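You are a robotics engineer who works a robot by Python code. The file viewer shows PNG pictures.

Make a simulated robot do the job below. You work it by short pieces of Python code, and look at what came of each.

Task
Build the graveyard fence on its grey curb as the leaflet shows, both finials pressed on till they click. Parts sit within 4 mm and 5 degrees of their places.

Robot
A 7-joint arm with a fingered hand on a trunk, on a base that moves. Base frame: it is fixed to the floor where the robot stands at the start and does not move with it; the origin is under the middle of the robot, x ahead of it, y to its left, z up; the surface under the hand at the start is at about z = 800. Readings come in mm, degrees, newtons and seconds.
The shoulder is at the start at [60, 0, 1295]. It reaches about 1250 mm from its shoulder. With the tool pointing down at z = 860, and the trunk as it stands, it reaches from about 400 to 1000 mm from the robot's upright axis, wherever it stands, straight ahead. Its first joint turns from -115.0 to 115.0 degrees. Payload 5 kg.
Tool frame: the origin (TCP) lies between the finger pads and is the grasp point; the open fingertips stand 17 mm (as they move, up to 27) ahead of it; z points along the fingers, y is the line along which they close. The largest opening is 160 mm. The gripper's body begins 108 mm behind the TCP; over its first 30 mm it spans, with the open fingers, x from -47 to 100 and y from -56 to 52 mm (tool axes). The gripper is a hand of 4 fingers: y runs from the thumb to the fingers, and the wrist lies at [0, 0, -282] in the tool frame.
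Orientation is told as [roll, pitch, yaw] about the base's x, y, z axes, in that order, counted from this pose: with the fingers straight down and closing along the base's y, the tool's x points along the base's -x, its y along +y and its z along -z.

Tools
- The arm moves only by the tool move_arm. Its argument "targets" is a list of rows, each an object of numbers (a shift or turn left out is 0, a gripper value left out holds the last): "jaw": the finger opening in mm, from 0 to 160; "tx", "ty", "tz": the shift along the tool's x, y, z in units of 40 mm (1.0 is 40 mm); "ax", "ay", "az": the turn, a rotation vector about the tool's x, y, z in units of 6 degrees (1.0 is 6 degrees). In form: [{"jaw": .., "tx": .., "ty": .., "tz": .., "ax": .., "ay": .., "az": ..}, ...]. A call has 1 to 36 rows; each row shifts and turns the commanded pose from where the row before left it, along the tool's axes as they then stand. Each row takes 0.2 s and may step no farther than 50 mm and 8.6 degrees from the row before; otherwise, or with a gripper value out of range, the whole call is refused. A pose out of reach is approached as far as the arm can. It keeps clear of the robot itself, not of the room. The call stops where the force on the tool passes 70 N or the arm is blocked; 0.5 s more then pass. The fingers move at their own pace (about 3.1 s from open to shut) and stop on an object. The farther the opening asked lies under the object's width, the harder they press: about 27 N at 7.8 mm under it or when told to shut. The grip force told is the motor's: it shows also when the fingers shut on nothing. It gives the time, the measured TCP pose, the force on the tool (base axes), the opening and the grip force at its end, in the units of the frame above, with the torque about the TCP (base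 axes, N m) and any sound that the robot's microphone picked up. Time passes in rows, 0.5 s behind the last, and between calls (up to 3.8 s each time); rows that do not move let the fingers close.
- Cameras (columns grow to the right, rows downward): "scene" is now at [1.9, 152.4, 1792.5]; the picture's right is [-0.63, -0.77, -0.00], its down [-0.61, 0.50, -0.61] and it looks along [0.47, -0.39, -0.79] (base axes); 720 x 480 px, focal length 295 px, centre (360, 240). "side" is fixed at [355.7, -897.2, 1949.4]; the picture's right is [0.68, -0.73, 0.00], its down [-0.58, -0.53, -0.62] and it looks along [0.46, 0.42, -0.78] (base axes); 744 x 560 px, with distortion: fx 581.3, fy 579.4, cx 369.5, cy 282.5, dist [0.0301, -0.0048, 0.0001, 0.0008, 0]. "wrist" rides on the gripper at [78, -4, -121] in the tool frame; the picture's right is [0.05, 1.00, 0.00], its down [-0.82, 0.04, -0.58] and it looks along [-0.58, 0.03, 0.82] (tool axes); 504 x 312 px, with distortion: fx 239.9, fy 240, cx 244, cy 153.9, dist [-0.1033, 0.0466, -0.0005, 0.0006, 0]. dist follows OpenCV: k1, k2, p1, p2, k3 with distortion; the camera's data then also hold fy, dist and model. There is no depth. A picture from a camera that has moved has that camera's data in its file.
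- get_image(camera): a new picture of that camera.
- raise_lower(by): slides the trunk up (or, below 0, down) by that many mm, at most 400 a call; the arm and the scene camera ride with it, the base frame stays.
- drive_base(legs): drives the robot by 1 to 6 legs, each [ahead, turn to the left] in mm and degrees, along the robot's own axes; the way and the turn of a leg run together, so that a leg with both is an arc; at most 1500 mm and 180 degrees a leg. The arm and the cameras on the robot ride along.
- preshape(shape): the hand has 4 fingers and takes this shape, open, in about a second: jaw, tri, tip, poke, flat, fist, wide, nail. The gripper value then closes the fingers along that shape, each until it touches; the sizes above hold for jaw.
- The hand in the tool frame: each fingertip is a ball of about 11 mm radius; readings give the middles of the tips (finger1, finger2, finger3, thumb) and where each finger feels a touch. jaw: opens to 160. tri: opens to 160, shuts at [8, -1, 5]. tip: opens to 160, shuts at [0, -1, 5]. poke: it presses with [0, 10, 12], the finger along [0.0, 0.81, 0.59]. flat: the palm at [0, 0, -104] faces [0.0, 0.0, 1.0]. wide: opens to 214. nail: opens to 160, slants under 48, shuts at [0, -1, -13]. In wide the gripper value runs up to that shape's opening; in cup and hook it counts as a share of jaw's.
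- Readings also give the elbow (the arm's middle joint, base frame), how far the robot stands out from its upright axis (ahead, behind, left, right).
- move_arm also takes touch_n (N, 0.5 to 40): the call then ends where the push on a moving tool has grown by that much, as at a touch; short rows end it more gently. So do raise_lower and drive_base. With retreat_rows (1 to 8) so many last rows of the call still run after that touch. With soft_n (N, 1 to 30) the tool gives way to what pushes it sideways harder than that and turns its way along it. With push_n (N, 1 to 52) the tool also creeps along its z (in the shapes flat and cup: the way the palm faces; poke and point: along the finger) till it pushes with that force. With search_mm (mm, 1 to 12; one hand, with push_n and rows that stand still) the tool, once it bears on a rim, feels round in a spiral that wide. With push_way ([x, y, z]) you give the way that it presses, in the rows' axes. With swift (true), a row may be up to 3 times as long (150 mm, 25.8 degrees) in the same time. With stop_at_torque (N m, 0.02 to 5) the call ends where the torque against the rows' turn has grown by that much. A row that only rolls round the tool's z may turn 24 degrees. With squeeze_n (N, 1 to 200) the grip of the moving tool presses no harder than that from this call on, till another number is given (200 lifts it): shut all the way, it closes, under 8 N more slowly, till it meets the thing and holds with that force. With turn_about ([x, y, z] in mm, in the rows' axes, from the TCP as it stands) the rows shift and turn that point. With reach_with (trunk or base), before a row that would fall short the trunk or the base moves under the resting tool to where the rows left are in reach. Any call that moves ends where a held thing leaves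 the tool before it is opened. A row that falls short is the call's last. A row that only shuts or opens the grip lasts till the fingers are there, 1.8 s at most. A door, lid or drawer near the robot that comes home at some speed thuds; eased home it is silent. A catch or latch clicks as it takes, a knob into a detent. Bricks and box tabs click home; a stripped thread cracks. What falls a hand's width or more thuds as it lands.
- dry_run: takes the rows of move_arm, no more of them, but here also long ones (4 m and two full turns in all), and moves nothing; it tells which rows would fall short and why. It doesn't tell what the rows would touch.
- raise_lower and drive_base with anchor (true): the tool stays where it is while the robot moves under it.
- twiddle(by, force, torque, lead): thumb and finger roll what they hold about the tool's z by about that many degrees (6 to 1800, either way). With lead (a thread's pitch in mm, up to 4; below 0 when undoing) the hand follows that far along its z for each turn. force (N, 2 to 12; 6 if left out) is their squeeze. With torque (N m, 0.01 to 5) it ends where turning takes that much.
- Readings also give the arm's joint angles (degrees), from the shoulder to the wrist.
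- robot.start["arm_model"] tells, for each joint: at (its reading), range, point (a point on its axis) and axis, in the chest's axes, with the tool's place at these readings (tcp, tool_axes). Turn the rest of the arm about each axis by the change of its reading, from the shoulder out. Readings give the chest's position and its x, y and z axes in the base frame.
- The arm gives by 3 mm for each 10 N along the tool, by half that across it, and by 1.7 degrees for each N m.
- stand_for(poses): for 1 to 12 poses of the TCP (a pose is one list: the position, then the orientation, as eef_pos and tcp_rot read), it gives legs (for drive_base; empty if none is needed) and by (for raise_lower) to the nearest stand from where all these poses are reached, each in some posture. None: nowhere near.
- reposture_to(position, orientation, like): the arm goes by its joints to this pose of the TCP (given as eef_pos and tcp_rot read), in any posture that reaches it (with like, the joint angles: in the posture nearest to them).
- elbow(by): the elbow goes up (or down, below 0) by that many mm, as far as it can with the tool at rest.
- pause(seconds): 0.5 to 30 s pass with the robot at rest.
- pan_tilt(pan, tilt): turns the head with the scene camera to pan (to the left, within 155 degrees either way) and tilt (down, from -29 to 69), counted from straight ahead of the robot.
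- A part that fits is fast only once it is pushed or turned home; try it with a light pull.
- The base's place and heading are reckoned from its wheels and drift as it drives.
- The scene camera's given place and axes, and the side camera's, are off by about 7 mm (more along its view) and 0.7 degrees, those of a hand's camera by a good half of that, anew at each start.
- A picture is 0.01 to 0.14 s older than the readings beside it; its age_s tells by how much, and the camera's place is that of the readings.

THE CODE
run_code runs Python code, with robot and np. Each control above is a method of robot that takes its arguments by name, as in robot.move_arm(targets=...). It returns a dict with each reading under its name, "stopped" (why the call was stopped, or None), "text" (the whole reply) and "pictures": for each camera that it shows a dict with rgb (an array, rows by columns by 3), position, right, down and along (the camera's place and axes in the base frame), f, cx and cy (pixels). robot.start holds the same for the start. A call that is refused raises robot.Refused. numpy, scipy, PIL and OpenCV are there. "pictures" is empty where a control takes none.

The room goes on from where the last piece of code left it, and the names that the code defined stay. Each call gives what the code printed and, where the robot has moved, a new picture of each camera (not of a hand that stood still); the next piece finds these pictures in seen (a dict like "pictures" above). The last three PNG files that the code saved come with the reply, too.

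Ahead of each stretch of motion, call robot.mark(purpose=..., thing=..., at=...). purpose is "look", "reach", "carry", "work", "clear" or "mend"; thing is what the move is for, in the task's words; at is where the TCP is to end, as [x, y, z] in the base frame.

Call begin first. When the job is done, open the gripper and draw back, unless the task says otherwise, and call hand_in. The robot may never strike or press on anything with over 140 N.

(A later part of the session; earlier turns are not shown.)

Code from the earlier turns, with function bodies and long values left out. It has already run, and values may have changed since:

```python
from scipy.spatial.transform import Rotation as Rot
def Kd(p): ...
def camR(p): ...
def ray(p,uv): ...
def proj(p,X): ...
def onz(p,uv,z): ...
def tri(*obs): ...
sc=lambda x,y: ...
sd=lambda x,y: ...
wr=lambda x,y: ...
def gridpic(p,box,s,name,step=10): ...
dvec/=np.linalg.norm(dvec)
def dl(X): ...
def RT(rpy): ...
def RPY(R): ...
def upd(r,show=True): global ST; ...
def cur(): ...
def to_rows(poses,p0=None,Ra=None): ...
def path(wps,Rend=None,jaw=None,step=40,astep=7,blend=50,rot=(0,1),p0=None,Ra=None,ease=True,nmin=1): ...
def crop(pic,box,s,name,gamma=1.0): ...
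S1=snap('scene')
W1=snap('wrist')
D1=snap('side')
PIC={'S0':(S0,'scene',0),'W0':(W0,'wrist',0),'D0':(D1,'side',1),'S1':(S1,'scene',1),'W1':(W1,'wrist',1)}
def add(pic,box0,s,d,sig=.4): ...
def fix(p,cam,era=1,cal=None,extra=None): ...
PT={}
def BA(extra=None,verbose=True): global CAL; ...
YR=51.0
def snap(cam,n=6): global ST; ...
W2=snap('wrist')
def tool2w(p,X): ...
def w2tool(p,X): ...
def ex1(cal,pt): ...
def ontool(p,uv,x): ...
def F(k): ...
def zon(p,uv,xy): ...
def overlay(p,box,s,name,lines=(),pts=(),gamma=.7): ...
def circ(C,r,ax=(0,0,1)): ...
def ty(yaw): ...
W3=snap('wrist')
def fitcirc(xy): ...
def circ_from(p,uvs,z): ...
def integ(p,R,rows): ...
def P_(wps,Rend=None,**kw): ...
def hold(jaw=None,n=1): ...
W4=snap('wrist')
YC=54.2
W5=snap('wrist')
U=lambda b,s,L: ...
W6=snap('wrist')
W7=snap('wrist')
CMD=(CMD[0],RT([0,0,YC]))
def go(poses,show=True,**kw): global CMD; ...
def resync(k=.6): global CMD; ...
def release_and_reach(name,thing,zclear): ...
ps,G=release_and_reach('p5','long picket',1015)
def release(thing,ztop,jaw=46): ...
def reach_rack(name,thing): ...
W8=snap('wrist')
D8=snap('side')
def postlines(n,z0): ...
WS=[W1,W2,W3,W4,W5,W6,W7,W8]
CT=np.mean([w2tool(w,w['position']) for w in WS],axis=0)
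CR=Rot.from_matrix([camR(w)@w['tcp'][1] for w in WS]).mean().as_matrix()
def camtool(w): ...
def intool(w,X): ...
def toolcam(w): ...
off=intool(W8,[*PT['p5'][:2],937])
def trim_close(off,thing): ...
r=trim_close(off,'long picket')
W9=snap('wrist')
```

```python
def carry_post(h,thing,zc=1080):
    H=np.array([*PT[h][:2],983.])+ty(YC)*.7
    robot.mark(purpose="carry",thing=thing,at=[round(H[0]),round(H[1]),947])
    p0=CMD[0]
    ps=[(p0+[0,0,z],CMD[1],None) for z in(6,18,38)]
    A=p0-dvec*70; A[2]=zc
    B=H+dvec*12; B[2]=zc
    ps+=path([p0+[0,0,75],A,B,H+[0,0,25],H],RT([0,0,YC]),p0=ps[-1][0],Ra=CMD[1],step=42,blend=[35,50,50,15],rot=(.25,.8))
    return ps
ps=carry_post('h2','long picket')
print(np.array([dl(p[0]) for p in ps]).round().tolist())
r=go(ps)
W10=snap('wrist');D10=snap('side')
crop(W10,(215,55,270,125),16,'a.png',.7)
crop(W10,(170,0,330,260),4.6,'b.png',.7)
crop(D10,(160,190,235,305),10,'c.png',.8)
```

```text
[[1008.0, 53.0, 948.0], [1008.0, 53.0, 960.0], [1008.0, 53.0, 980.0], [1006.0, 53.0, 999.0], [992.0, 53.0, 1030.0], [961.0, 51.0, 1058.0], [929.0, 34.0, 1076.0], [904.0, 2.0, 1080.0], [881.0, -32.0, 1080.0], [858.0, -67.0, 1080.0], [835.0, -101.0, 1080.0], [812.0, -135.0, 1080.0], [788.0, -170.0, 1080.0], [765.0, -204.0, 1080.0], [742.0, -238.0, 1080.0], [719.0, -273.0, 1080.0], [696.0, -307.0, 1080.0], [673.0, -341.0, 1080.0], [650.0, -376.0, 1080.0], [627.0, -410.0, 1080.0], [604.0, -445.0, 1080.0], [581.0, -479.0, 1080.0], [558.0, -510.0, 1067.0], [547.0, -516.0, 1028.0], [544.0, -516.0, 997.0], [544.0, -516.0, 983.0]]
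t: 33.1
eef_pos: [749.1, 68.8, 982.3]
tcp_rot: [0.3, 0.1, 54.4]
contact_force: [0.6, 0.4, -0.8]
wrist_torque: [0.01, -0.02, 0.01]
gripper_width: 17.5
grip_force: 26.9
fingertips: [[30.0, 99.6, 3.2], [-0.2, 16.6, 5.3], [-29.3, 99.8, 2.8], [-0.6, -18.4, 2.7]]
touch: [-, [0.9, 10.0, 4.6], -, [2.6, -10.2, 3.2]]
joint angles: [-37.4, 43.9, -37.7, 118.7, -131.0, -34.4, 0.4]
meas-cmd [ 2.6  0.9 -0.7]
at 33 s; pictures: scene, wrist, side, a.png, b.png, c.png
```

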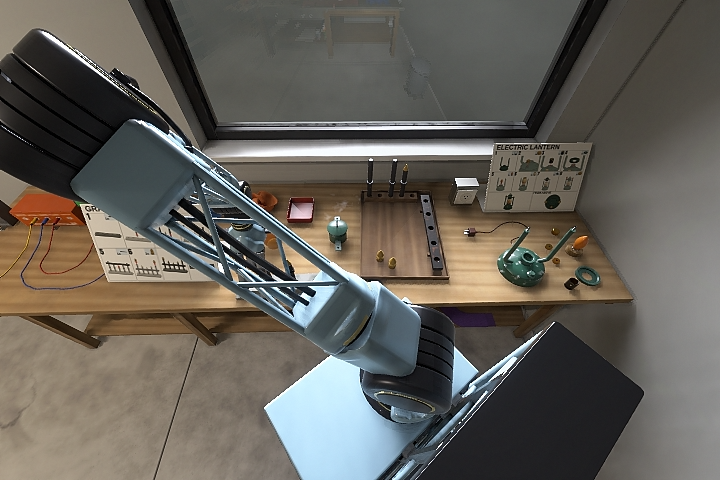

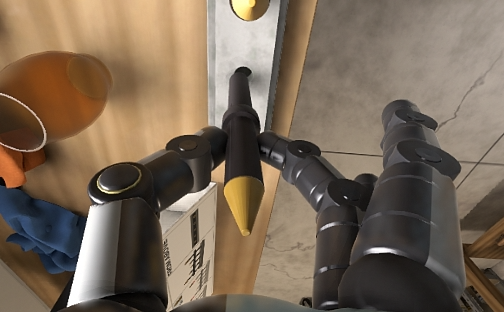

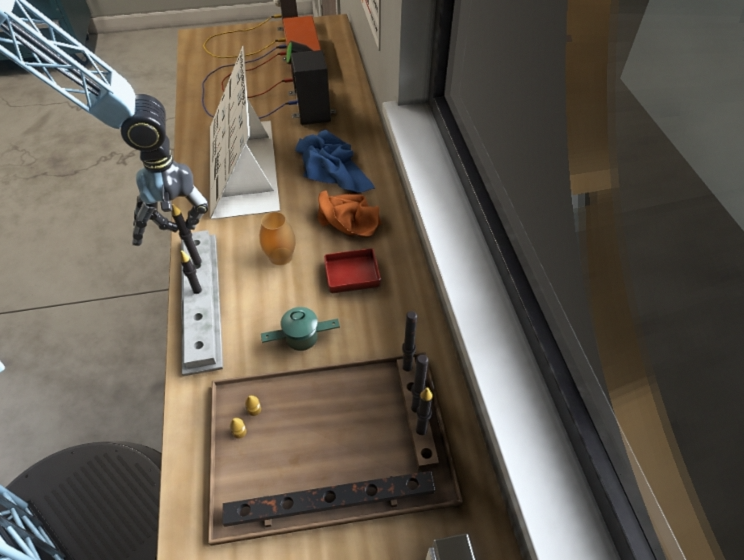

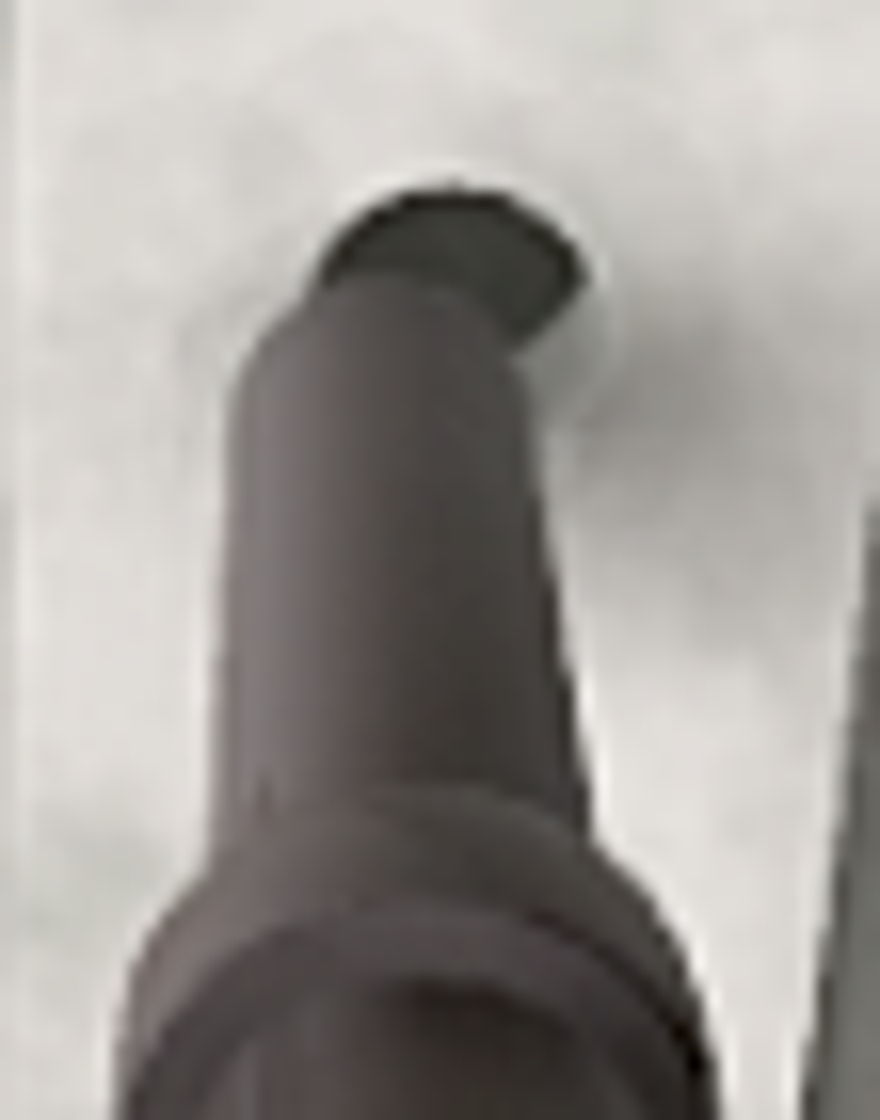

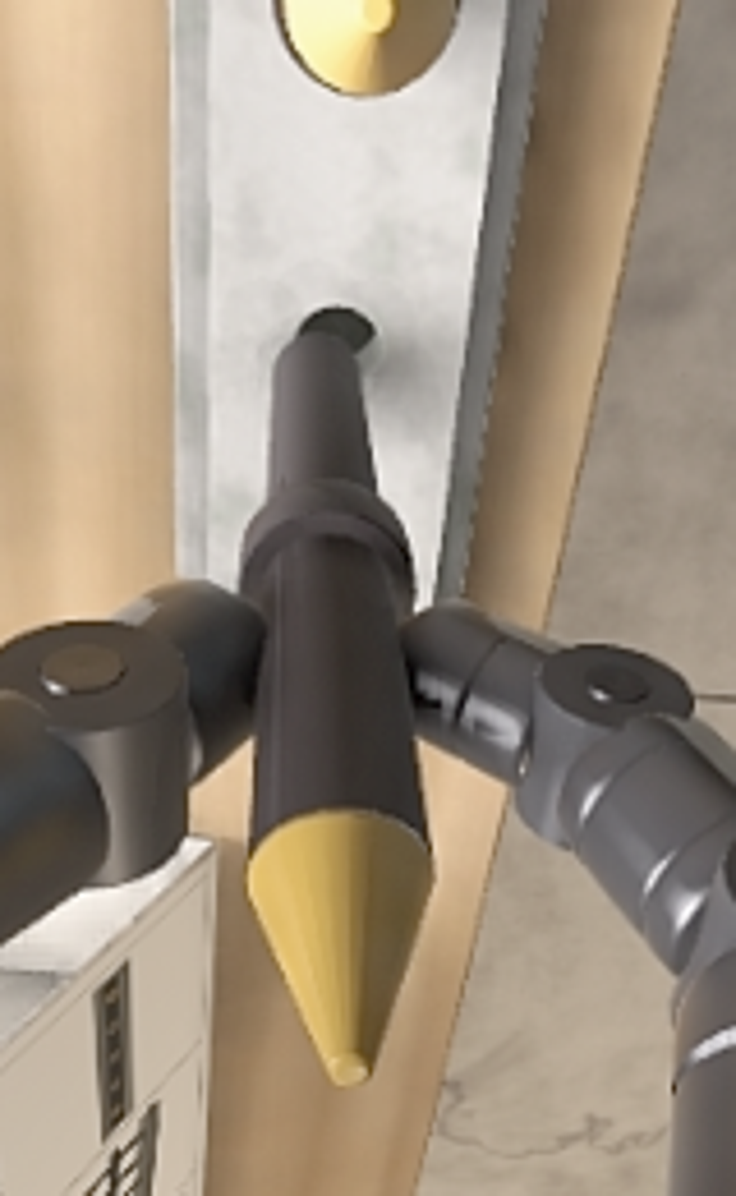

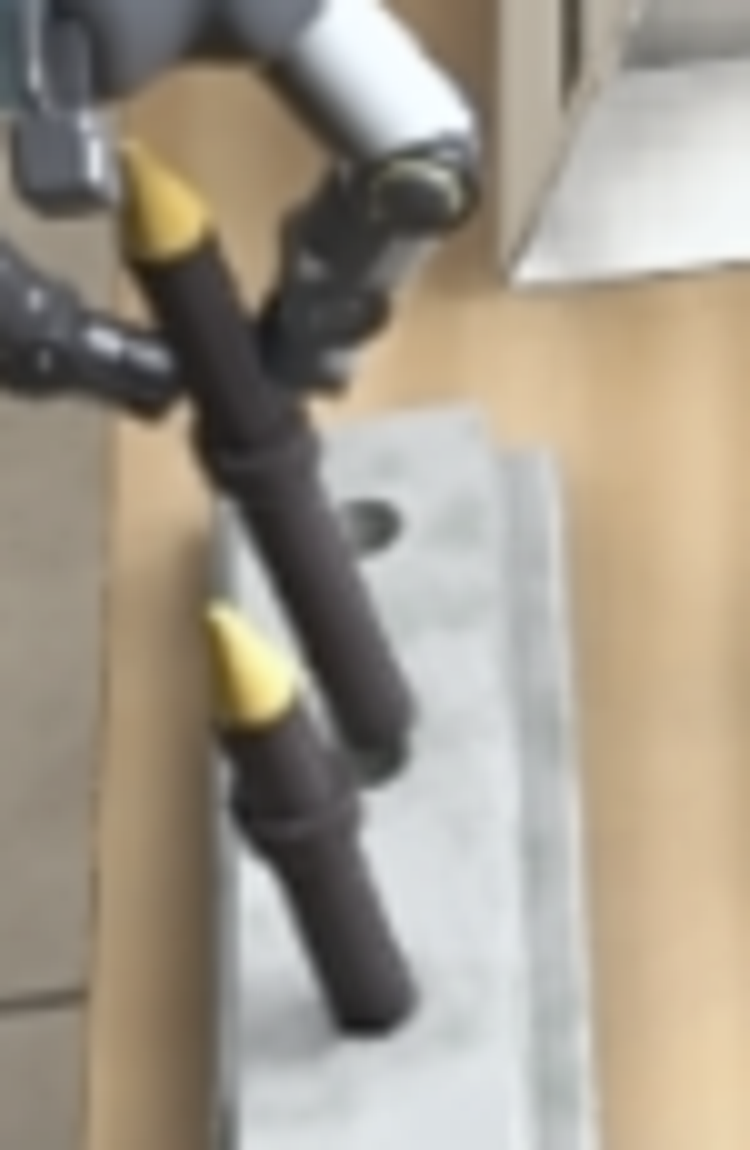

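```python
def ontz(w,uv,z):
    o,v=ray(toolcam(w),uv); return o+v*(z-o[2])/v[2]
def post_offset(w,foot_uv,hole_uv,zfoot,top=None):
    f=ontz(w,foot_uv,zfoot); zh=(w['tcp'][0][2]+camtool(w)[0][2])/2-837.2
    h=ontz(w,hole_uv,zh); print('foot',f,'hole',h)
    if top is not None: print('top',ontz(w,*top))
    return h-f
fu,hu=U((215,55),16,[(382,410),(455,335)])
off=post_offset(W10,fu,hu,133.2,(U((170,0),4.6,[(349,1069)])[0],-65));print(off)
print('first, for comparison',post_offset(W6,*U((215,55),16,[(398,460),(405,378)]),134.2,(U((170,0),6,[(412,1137)])[0],-34.5)))
PIC['W10']=(W10,'wrist',1); add('W10',(215,55),16,{'h2':(455,335)})
def insert(off,h,thing):
    resync()
    robot.mark(purpose="carry",thing=thing,at=[round(PT[h][0]),round(PT[h][1]),947])
    d=CMD[1]@np.array([off[0],off[1],0]); p0=CMD[0]+d
    ps=[(CMD[0]+.6*d-[0,0,1.5],CMD[1],None)]+[(p0-[0,0,z],CMD[1],None) for z in [4,7]+list(range(11,47,4))]
    return go(ps,touch_n=6)
r=insert(off,'h2','long picket')
W11=snap('wrist')
crop(W11,(170,0,330,260),4.6,'b.png',.7)
```

```text
foot [  0.8  -4.5 133.2] hole [  2.5   0.4 145.6]
top [  0.4   3.2 -65. ]
[ 1.8  4.9 12.4]
foot [ -3.1  -3.2 134.2] hole [  0.2  -3.  142.4]
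top [ -3.5  -0.4 -34.5]
first, for comparison [3.3 0.2 8.2]
t: 36.1
eef_pos: [742.8, 70.4, 947.5]
tcp_rot: [0.3, 0.1, 54.4]
contact_force: [1.5, -1.2, -3.5]
wrist_torque: [-0.02, 0.03, 0.0]
gripper_width: 17.4
grip_force: 27.5
fingertips: [[30.0, 99.6, 3.2], [-0.2, 16.6, 5.3], [-29.3, 99.8, 2.8], [0.4, -19.6, 3.2]]
touch: [-, [0.6, 9.6, 4.5], -, [2.2, -10.8, 3.4]]
joint angles: [-35.1, 46.7, -34.2, 118.9, -127.2, -31.1, -2.9]
stopped in row 12: the force on the tool changed by as much as was asked; the commanded pose now lies on the row's line, as far along as the tool got
meas-cmd [-0.3  0.6 -0. ]
at 36 s; pictures: scene, wrist, side, b.png
```

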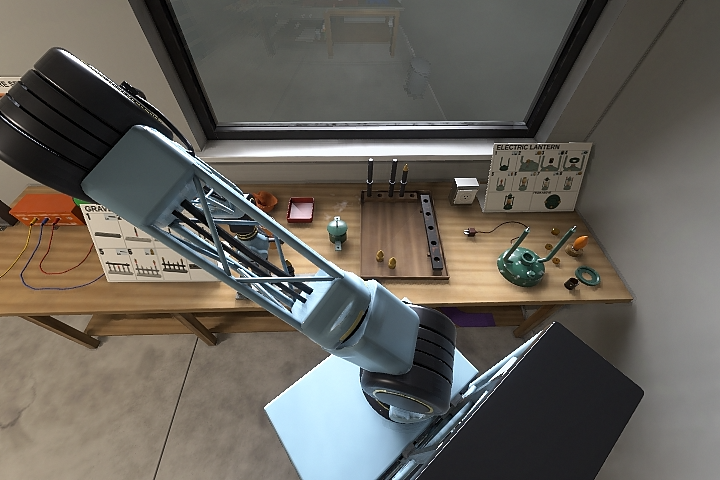

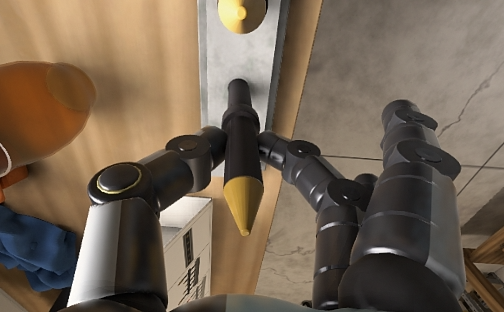

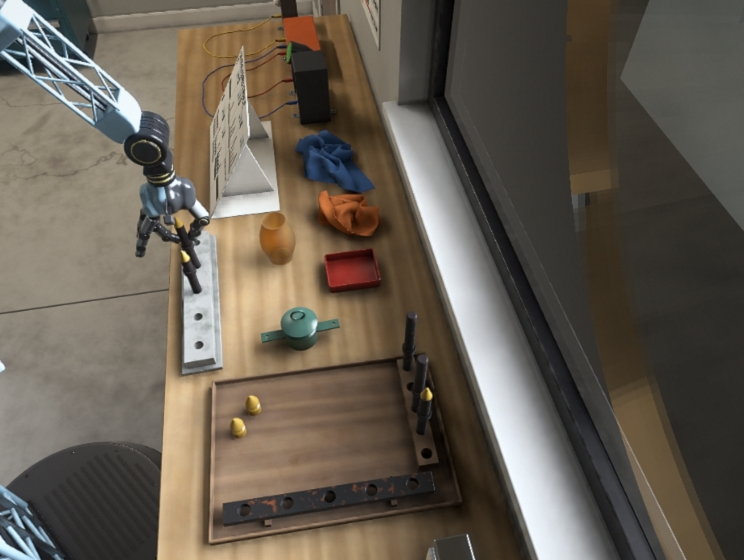

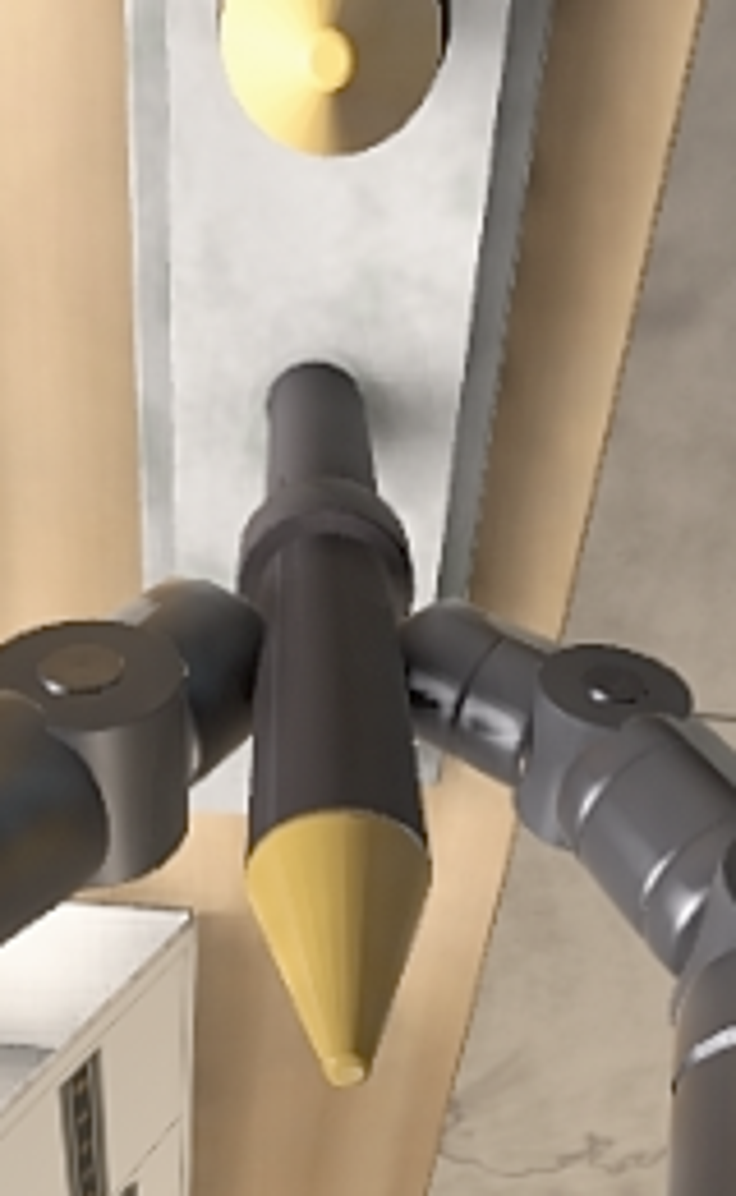

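```python
add('W8',(200,0),4,{'p4':(117,1134),'r4':(688,164),'r3':(1009,193),'rc3':(178,26),'r5':(349,133)})
PIC['W11']=(W11,'wrist',1)
BA(ex1,verbose=False)
print({k:PT[k] for k in('p1','p3','p4','h1','h2','h3','h4','h5')})
r=release('long picket',1045); print(r['stopped'],r['eef_pos'])
resync()
r=reach_rack('p4','second long picket')
W12=snap('wrist');D12=snap('side');S12=snap('scene')
overlay(fix(W12,'wrist'),(170,20,330,280),4.6,'a.png',lines=postlines('p4',979),pts=[(PT['p4'],'red','')],gamma=.5)
crop(S12,(230,235,360,305),9,'b.png',.8)
print(intool(W12,[*PT['p4'][:2],937]))
```

```text
{'p1': array([ 884.5, -509.7, 1026. ]), 'p3': array([ 821.5, -587.8, 1027.4]), 'p4': array([ 790.3, -626.3, 1005.2]), 'h1': array([792.4, 132.3, 837.7]), 'h2': array([745.9,  67.4, 837.7]), 'h3': array([699.4,   2.5, 837.7]), 'h4': array([652.9, -62.5, 837.7]), 'h5': array([ 606.4, -127.4,  837.7])}
None [744.0, 71.9, 1044.5]
t: 43.6
eef_pos: [786.8, -626.5, 940.5]
tcp_rot: [0.0, 0.1, 51.1]
contact_force: [-0.8, -0.7, -0.4]
wrist_torque: [-0.02, -0.02, -0.03]
gripper_width: 44.8
grip_force: 0.1
fingertips: [[30.0, 125.4, -15.2], [-0.5, 33.1, 5.5], [-29.6, 124.7, -14.9], [0.3, -34.4, 3.7]]
joint angles: [27.7, 71.5, -40.1, 61.5, -135.8, -60.9, -29.2]
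meas-cmd [-2.3 -1.1 -1.5]
[-1.9 -1.8  2.5]
at 44 s; pictures: scene, wrist, side, a.png, b.png
```

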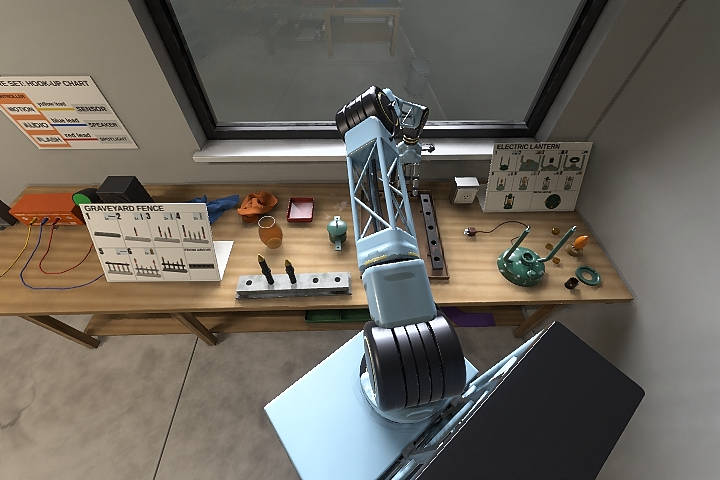

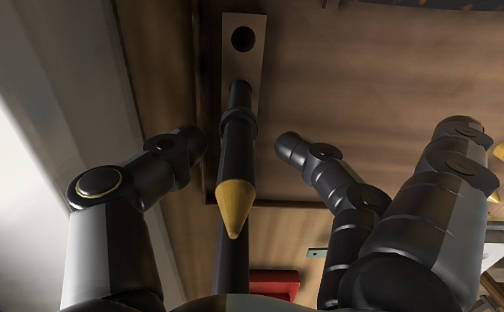

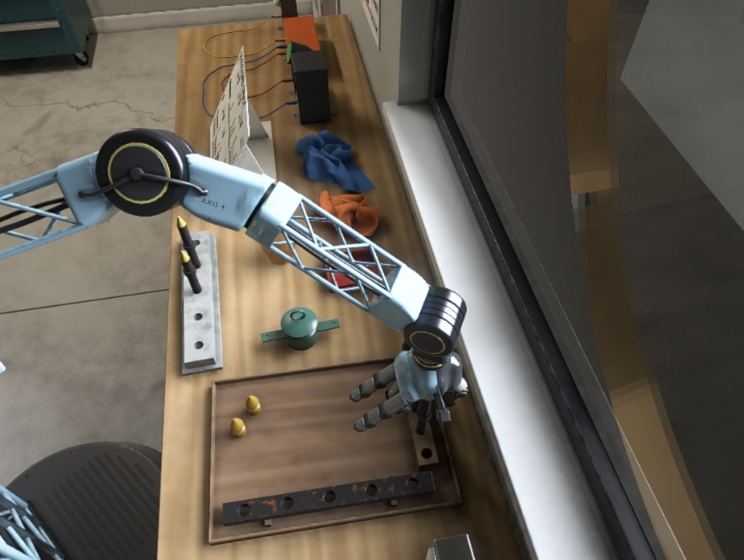

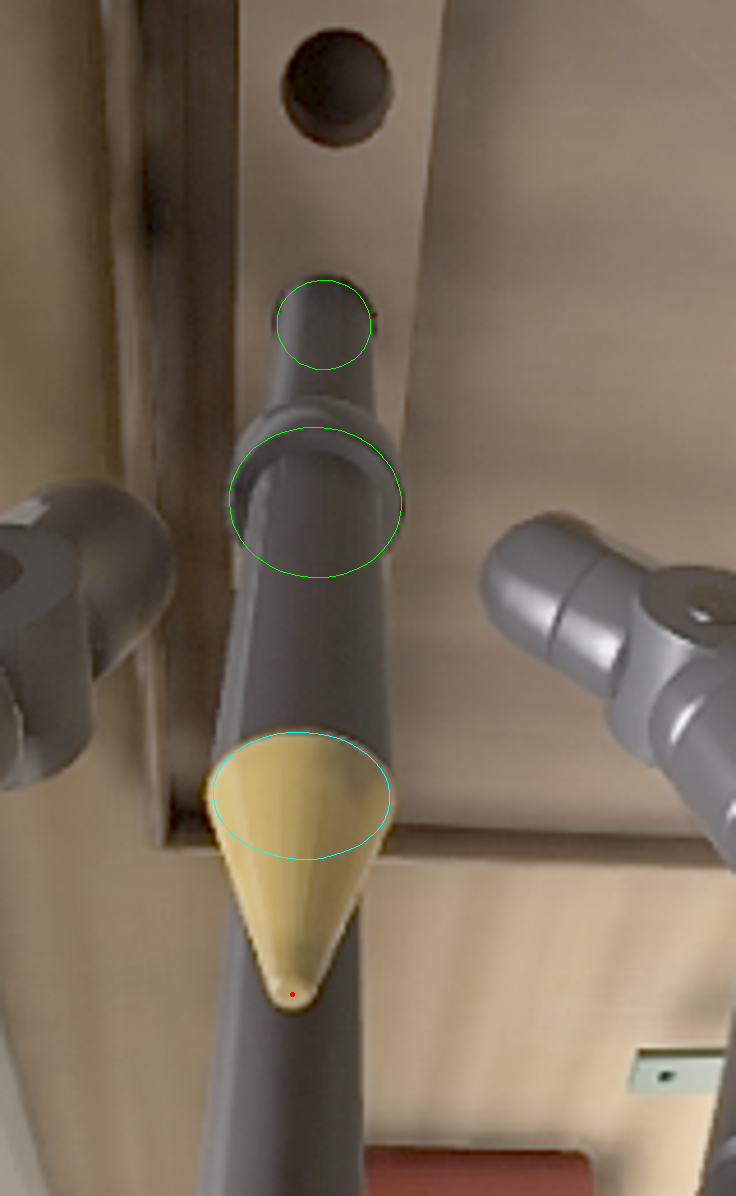

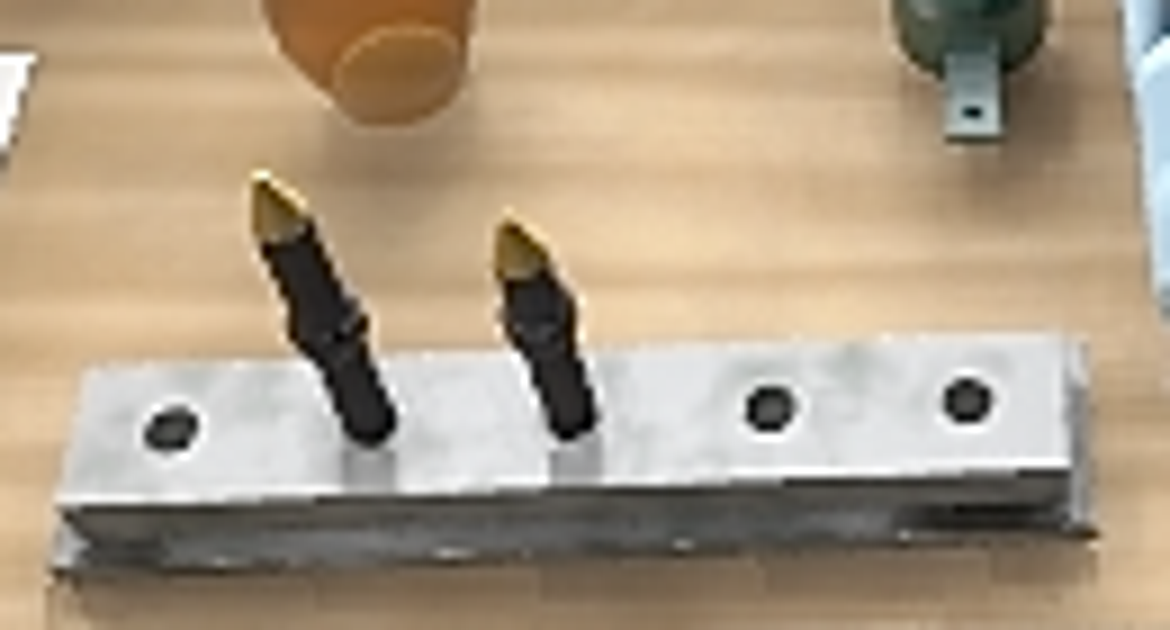

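```python
LV=Rot.from_euler('x',-2,degrees=True).as_matrix()
def trim_close(off,thing,R=None):
    T=CMD[0]+RT([0,0,YR])@np.array([off[0],off[1]+.5,0]); R=RT([0,0,YR])@LV
    robot.mark(purpose="reach",thing=thing,at=T.round().tolist())
    return go([(T,R,34),(T,R,0),(T,R,0)])
r=trim_close(intool(W12,[*PT['p4'][:2],937]),'second long picket')
assert 15<r['gripper_width']<22
zg=r['eef_pos'][2]
def carry_post(h,thing,zc=1080,zh=983.):
    H=np.array([*PT[h][:2],zh])
    robot.mark(purpose="carry",thing=thing,at=[round(H[0]),round(H[1]),947])
    p0=CMD[0]
    ps=[(p0+[0,0,z],CMD[1],None) for z in(6,18,38)]
    A=p0-dvec*70; A[2]=zc
    B=H+dvec*12; B[2]=zc
    ps+=path([p0+[0,0,75],A,B,H+[0,0,25],H],RT([0,0,YC])@LV,p0=ps[-1][0],Ra=CMD[1],step=42,blend=[35,50,50,15],rot=(.25,.8))
    return ps
resync(.4)
r=go(carry_post('h4','second long picket',1065,981))
W13=snap('wrist');D13=snap('side')
crop(W13,(215,55,270,125),16,'a.png',.7)
crop(W13,(170,0,330,260),4.6,'b.png',.7)
crop(D13,(160,230,235,345),10,'c.png',.8)
```

```text
t: 45.4
eef_pos: [790.2, -625.8, 939.1]
tcp_rot: [2.1, 0.1, 51.1]
contact_force: [-0.9, 0.1, -0.1]
mean force: [0.29, -0.2, 0.56]
wrist_torque: [0.01, -0.01, -0.01]
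gripper_width: 16.8
grip_force: 26.0
fingertips: [[30.3, 114.9, -7.2], [-0.3, 19.2, 6.5], [-30.6, 114.9, -7.3], [0.0, -18.5, 3.3]]
touch: [-, [1.2, 11.5, 4.9], -, [2.3, -9.6, 5.0]]
joint angles: [28.2, 72.7, -40.5, 58.6, -136.7, -64.0, -27.6]
meas-cmd [-1.1 -1.  -2.9]
t: 50.3
eef_pos: [651.8, -62.8, 982.6]
tcp_rot: [1.8, 0.0, 53.9]
contact_force: [-0.2, -0.3, -0.1]
wrist_torque: [-0.01, -0.02, 0.0]
gripper_width: 16.4
grip_force: 26.7
fingertips: [[30.8, 94.7, 3.8], [-0.1, 17.9, 6.4], [-29.3, 94.9, 3.9], [0.0, -18.5, 3.3]]
touch: [-, [0.8, 11.1, 5.6], -, [2.2, -10.0, 4.1]]
joint angles: [-23.4, 38.3, -36.6, 131.3, -126.8, -28.6, -21.1]
meas-cmd [-1.1 -0.3  1.6]
at 50 s; pictures: scene, wrist, side, a.png, b.png, c.png
```

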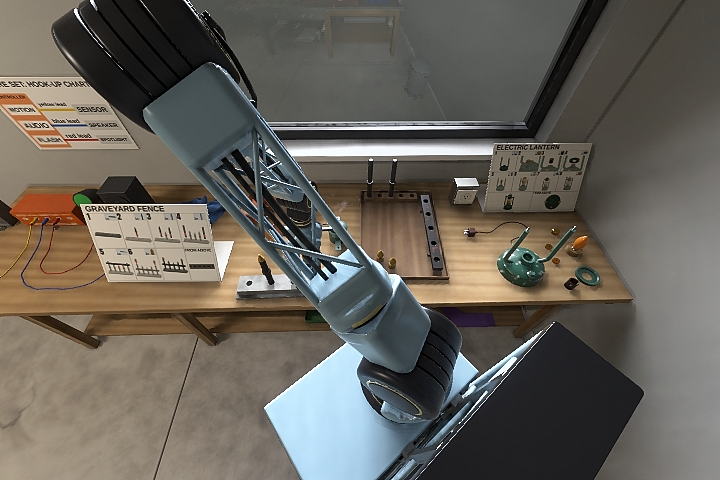

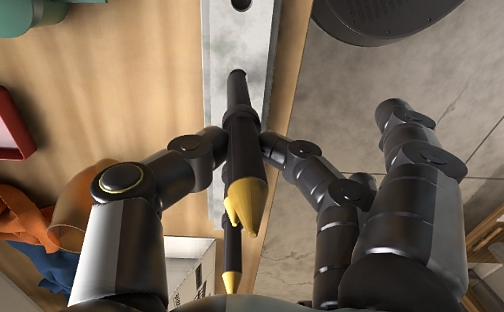

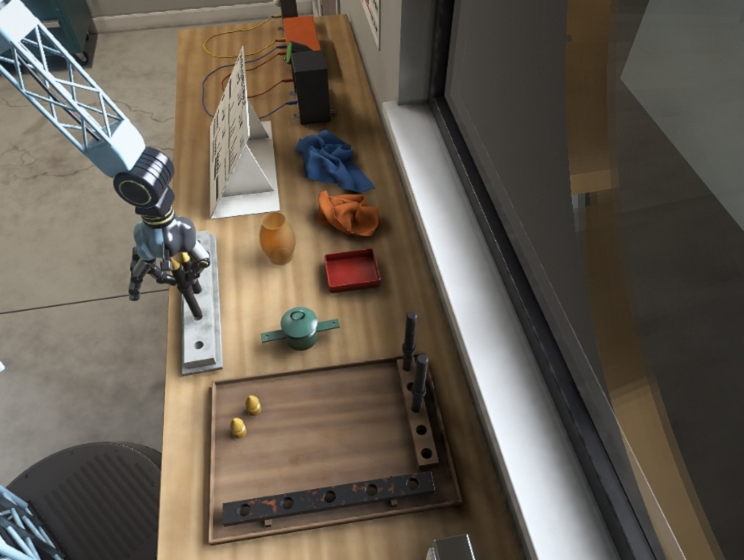

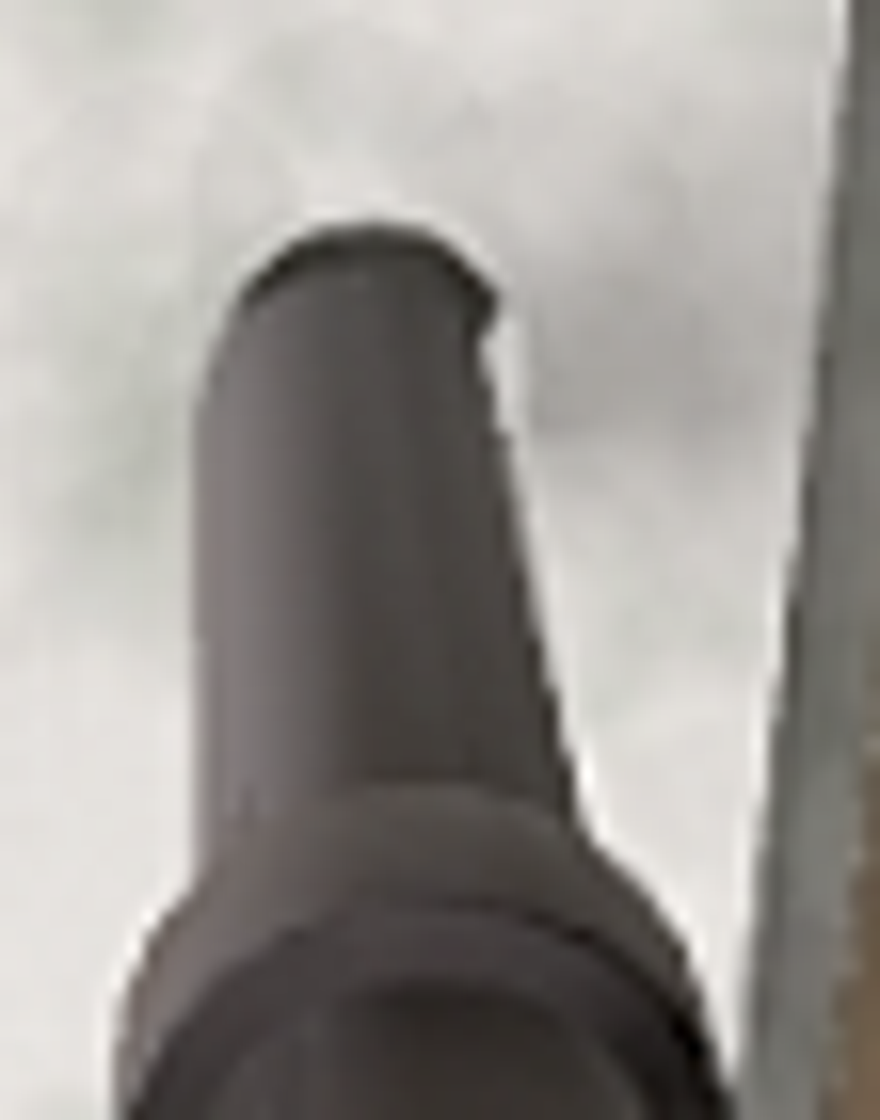

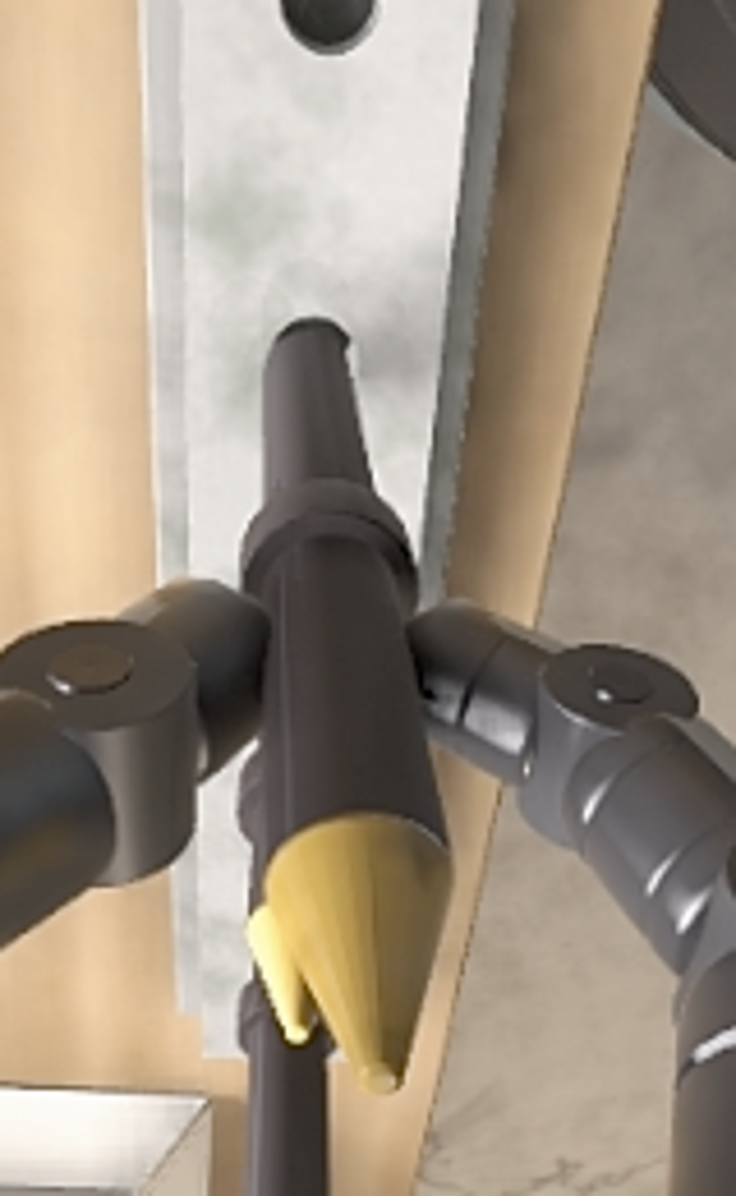

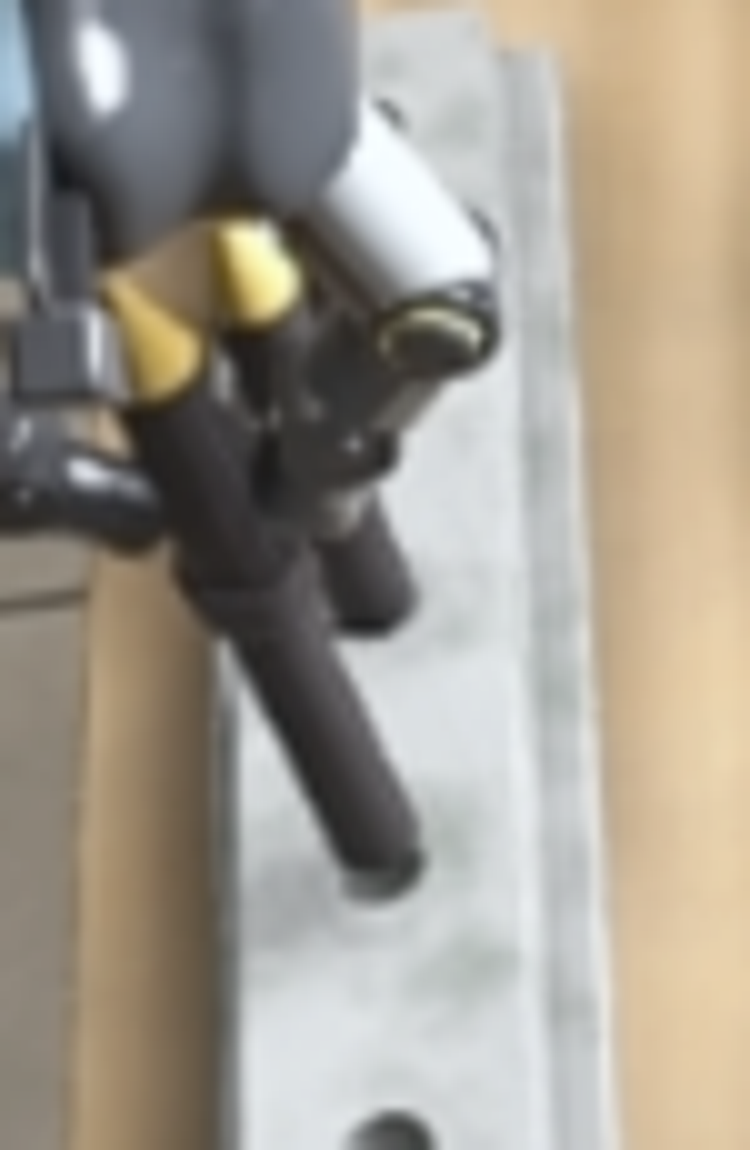

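```python
def plan_insert(w,fu,hu,zfoot,top):
    p,R=camtool(w); R=Rot.from_matrix([R,w['tcp'][1],CMD[1]]).mean().as_matrix()
    f=ontz(w,fu,zfoot); t=ontz(w,*top)
    o,v=ray(toolcam(w),hu); z0=(w['tcp'][0][2]+p[2]+CMD[0][2])/3
    o=R@o;v=R@v; h=o+v*(837.5-z0-o[2])/v[2]
    ax=R@(t-f); ax/=np.linalg.norm(ax)
    rv=np.cross(ax,[0,0,1]); print('foot',f,'top',t,'tilt',np.degrees(R.T@rv),'hole-foot (tool)',R.T@(h-R@f))
    Q=Rot.from_rotvec(rv*.9).as_matrix()
    d=h-Q@R@f
    return d,Q
def insert(d,Q,h,thing):
    resync()
    robot.mark(purpose="carry",thing=thing,at=[round(PT[h][0]),round(PT[h][1]),947])
    gap=-d[2]; d=d*[1,1,0]; p0=CMD[0]+d; R=Q@CMD[1]; Rh=Rot.from_rotvec(Rot.from_matrix(Q).as_rotvec()*.6).as_matrix()@CMD[1]
    z1=max(1,gap-7)
    ps=[(CMD[0]+.6*d-[0,0,z1*.4],Rh,None)]+[(p0-[0,0,z],R,None) for z in [z1,z1+2.5]+list(np.arange(z1+6,gap+38,4))]
    return go(ps,touch_n=6)
fu,hu=U((215,55),16,[(345,392),(367,372)])
d,Q=plan_insert(W13,fu,hu,131.8,(U((170,0),4.6,[(381,1078)])[0],-65.5));print(d)
```

```text
foot [  2.4  -6.8 131.8] top [ -0.1   6.4 -65.5] tilt [-2.  -0.7 -0. ] hole-foot (tool) [-2.7  1.3 13.1]
[  2.6  -0.4 -13. ]
at 50 s; pictures: none, as the robot has not moved
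```

```python
r=insert(d,Q,'h4','second long picket')
W14=snap('wrist')
crop(W14,(170,0,330,260),4.6,'b.png',.7)
```

```text
t: 53.3
eef_pos: [654.2, -63.4, 943.8]
tcp_rot: [3.8, -0.3, 53.9]
contact_force: [-0.3, 0.1, 1.2]
wrist_torque: [0.04, 0.0, 0.02]
gripper_width: 16.8
grip_force: 27.1
fingertips: [[30.8, 94.7, 3.8], [-0.1, 17.9, 6.4], [-29.3, 94.9, 3.9], [-0.1, -18.4, 3.5]]
touch: [-, [0.5, 10.8, 4.9], -, [1.6, -8.7, 3.9]]
joint angles: [-17.9, 42.4, -30.9, 129.3, -123.5, -27.3, -24.4]
stopped in row 13: the force on the tool changed by as much as was asked; the commanded pose now lies on the row's line, as far along as the tool got
meas-cmd [-0.6 -0.3 -0. ]
at 53 s; pictures: scene, wrist, side, b.png
```

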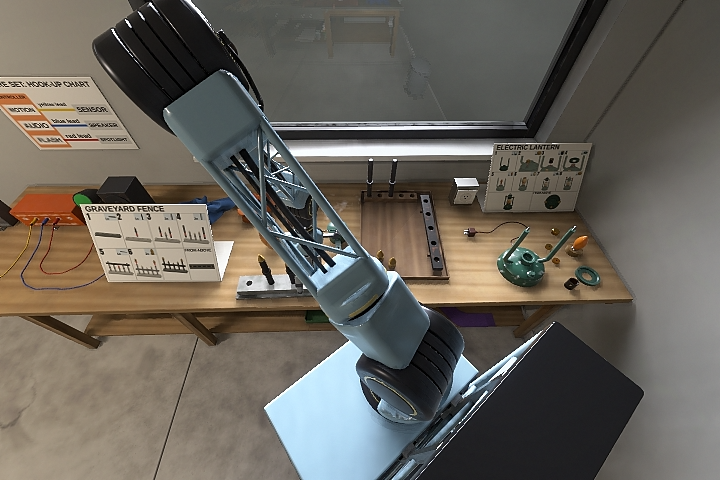

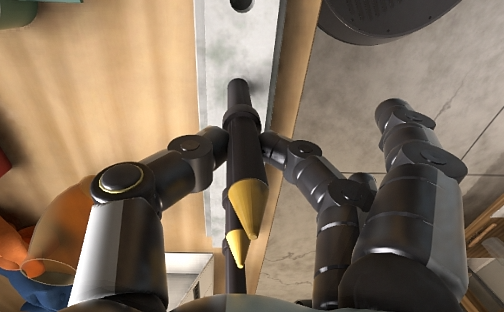

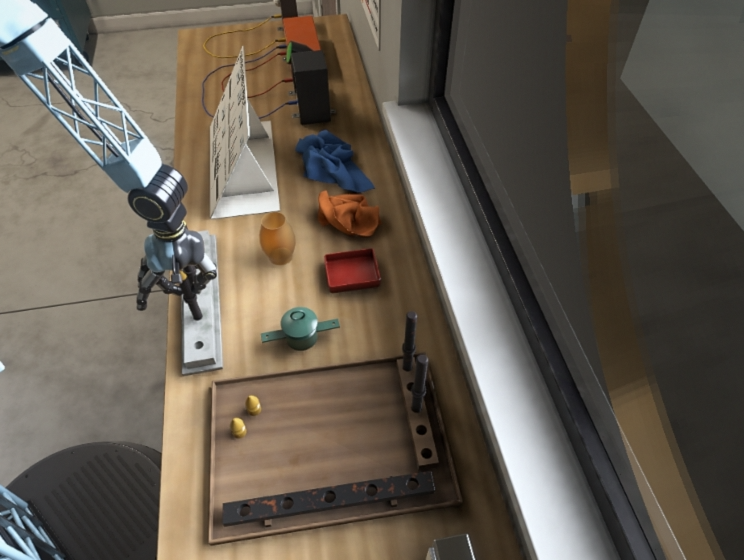

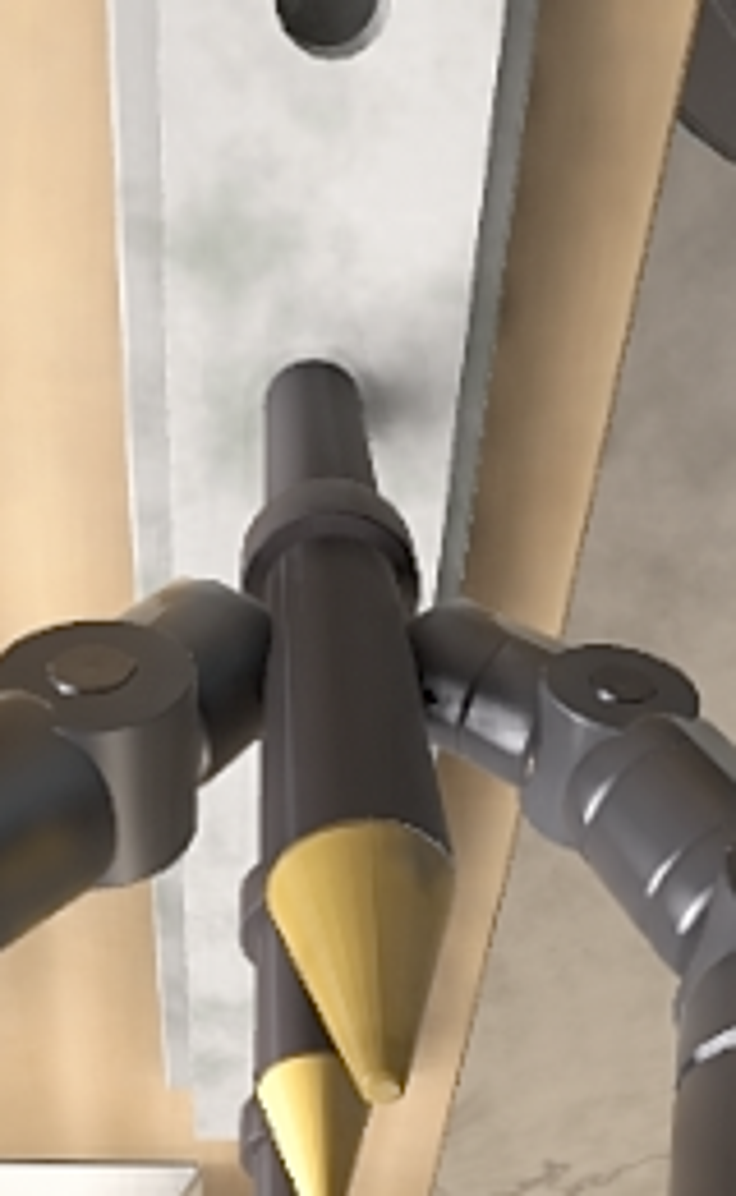

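```python
r=release('second long picket',1045); print(r['stopped'],r['eef_pos'])
resync()
r=reach_rack('p3','end post')
W15=snap('wrist');D15=snap('side');S15=snap('scene')
overlay(fix(W15,'wrist'),(170,20,330,310),4.2,'a.png',lines=postlines('p3',1025)+[(circ(PT['p3'],8.4),'red')],gamma=.5)
crop(S15,(230,235,360,305),9,'b.png',.8)
print(intool(W15,[*PT['p3'][:2],937]))
```

```text
None [656.0, -67.0, 1045.4]
t: 60.0
eef_pos: [821.8, -584.7, 941.5]
tcp_rot: [0.0, 0.1, 50.9]
contact_force: [-0.4, -0.2, -0.2]
wrist_torque: [0.0, 0.0, 0.02]
gripper_width: 45.7
grip_force: 0.0
fingertips: [[30.0, 121.2, -11.0], [-0.3, 33.8, 5.8], [-29.9, 120.9, -11.4], [0.3, -36.3, 3.5]]
joint angles: [23.6, 71.3, -40.5, 62.7, -135.2, -60.4, -26.0]
meas-cmd [ 1.5  2.2 -0.5]
[ 2.8 -0.9  4.2]
at 60 s; pictures: scene, wrist, side, a.png, b.png
```

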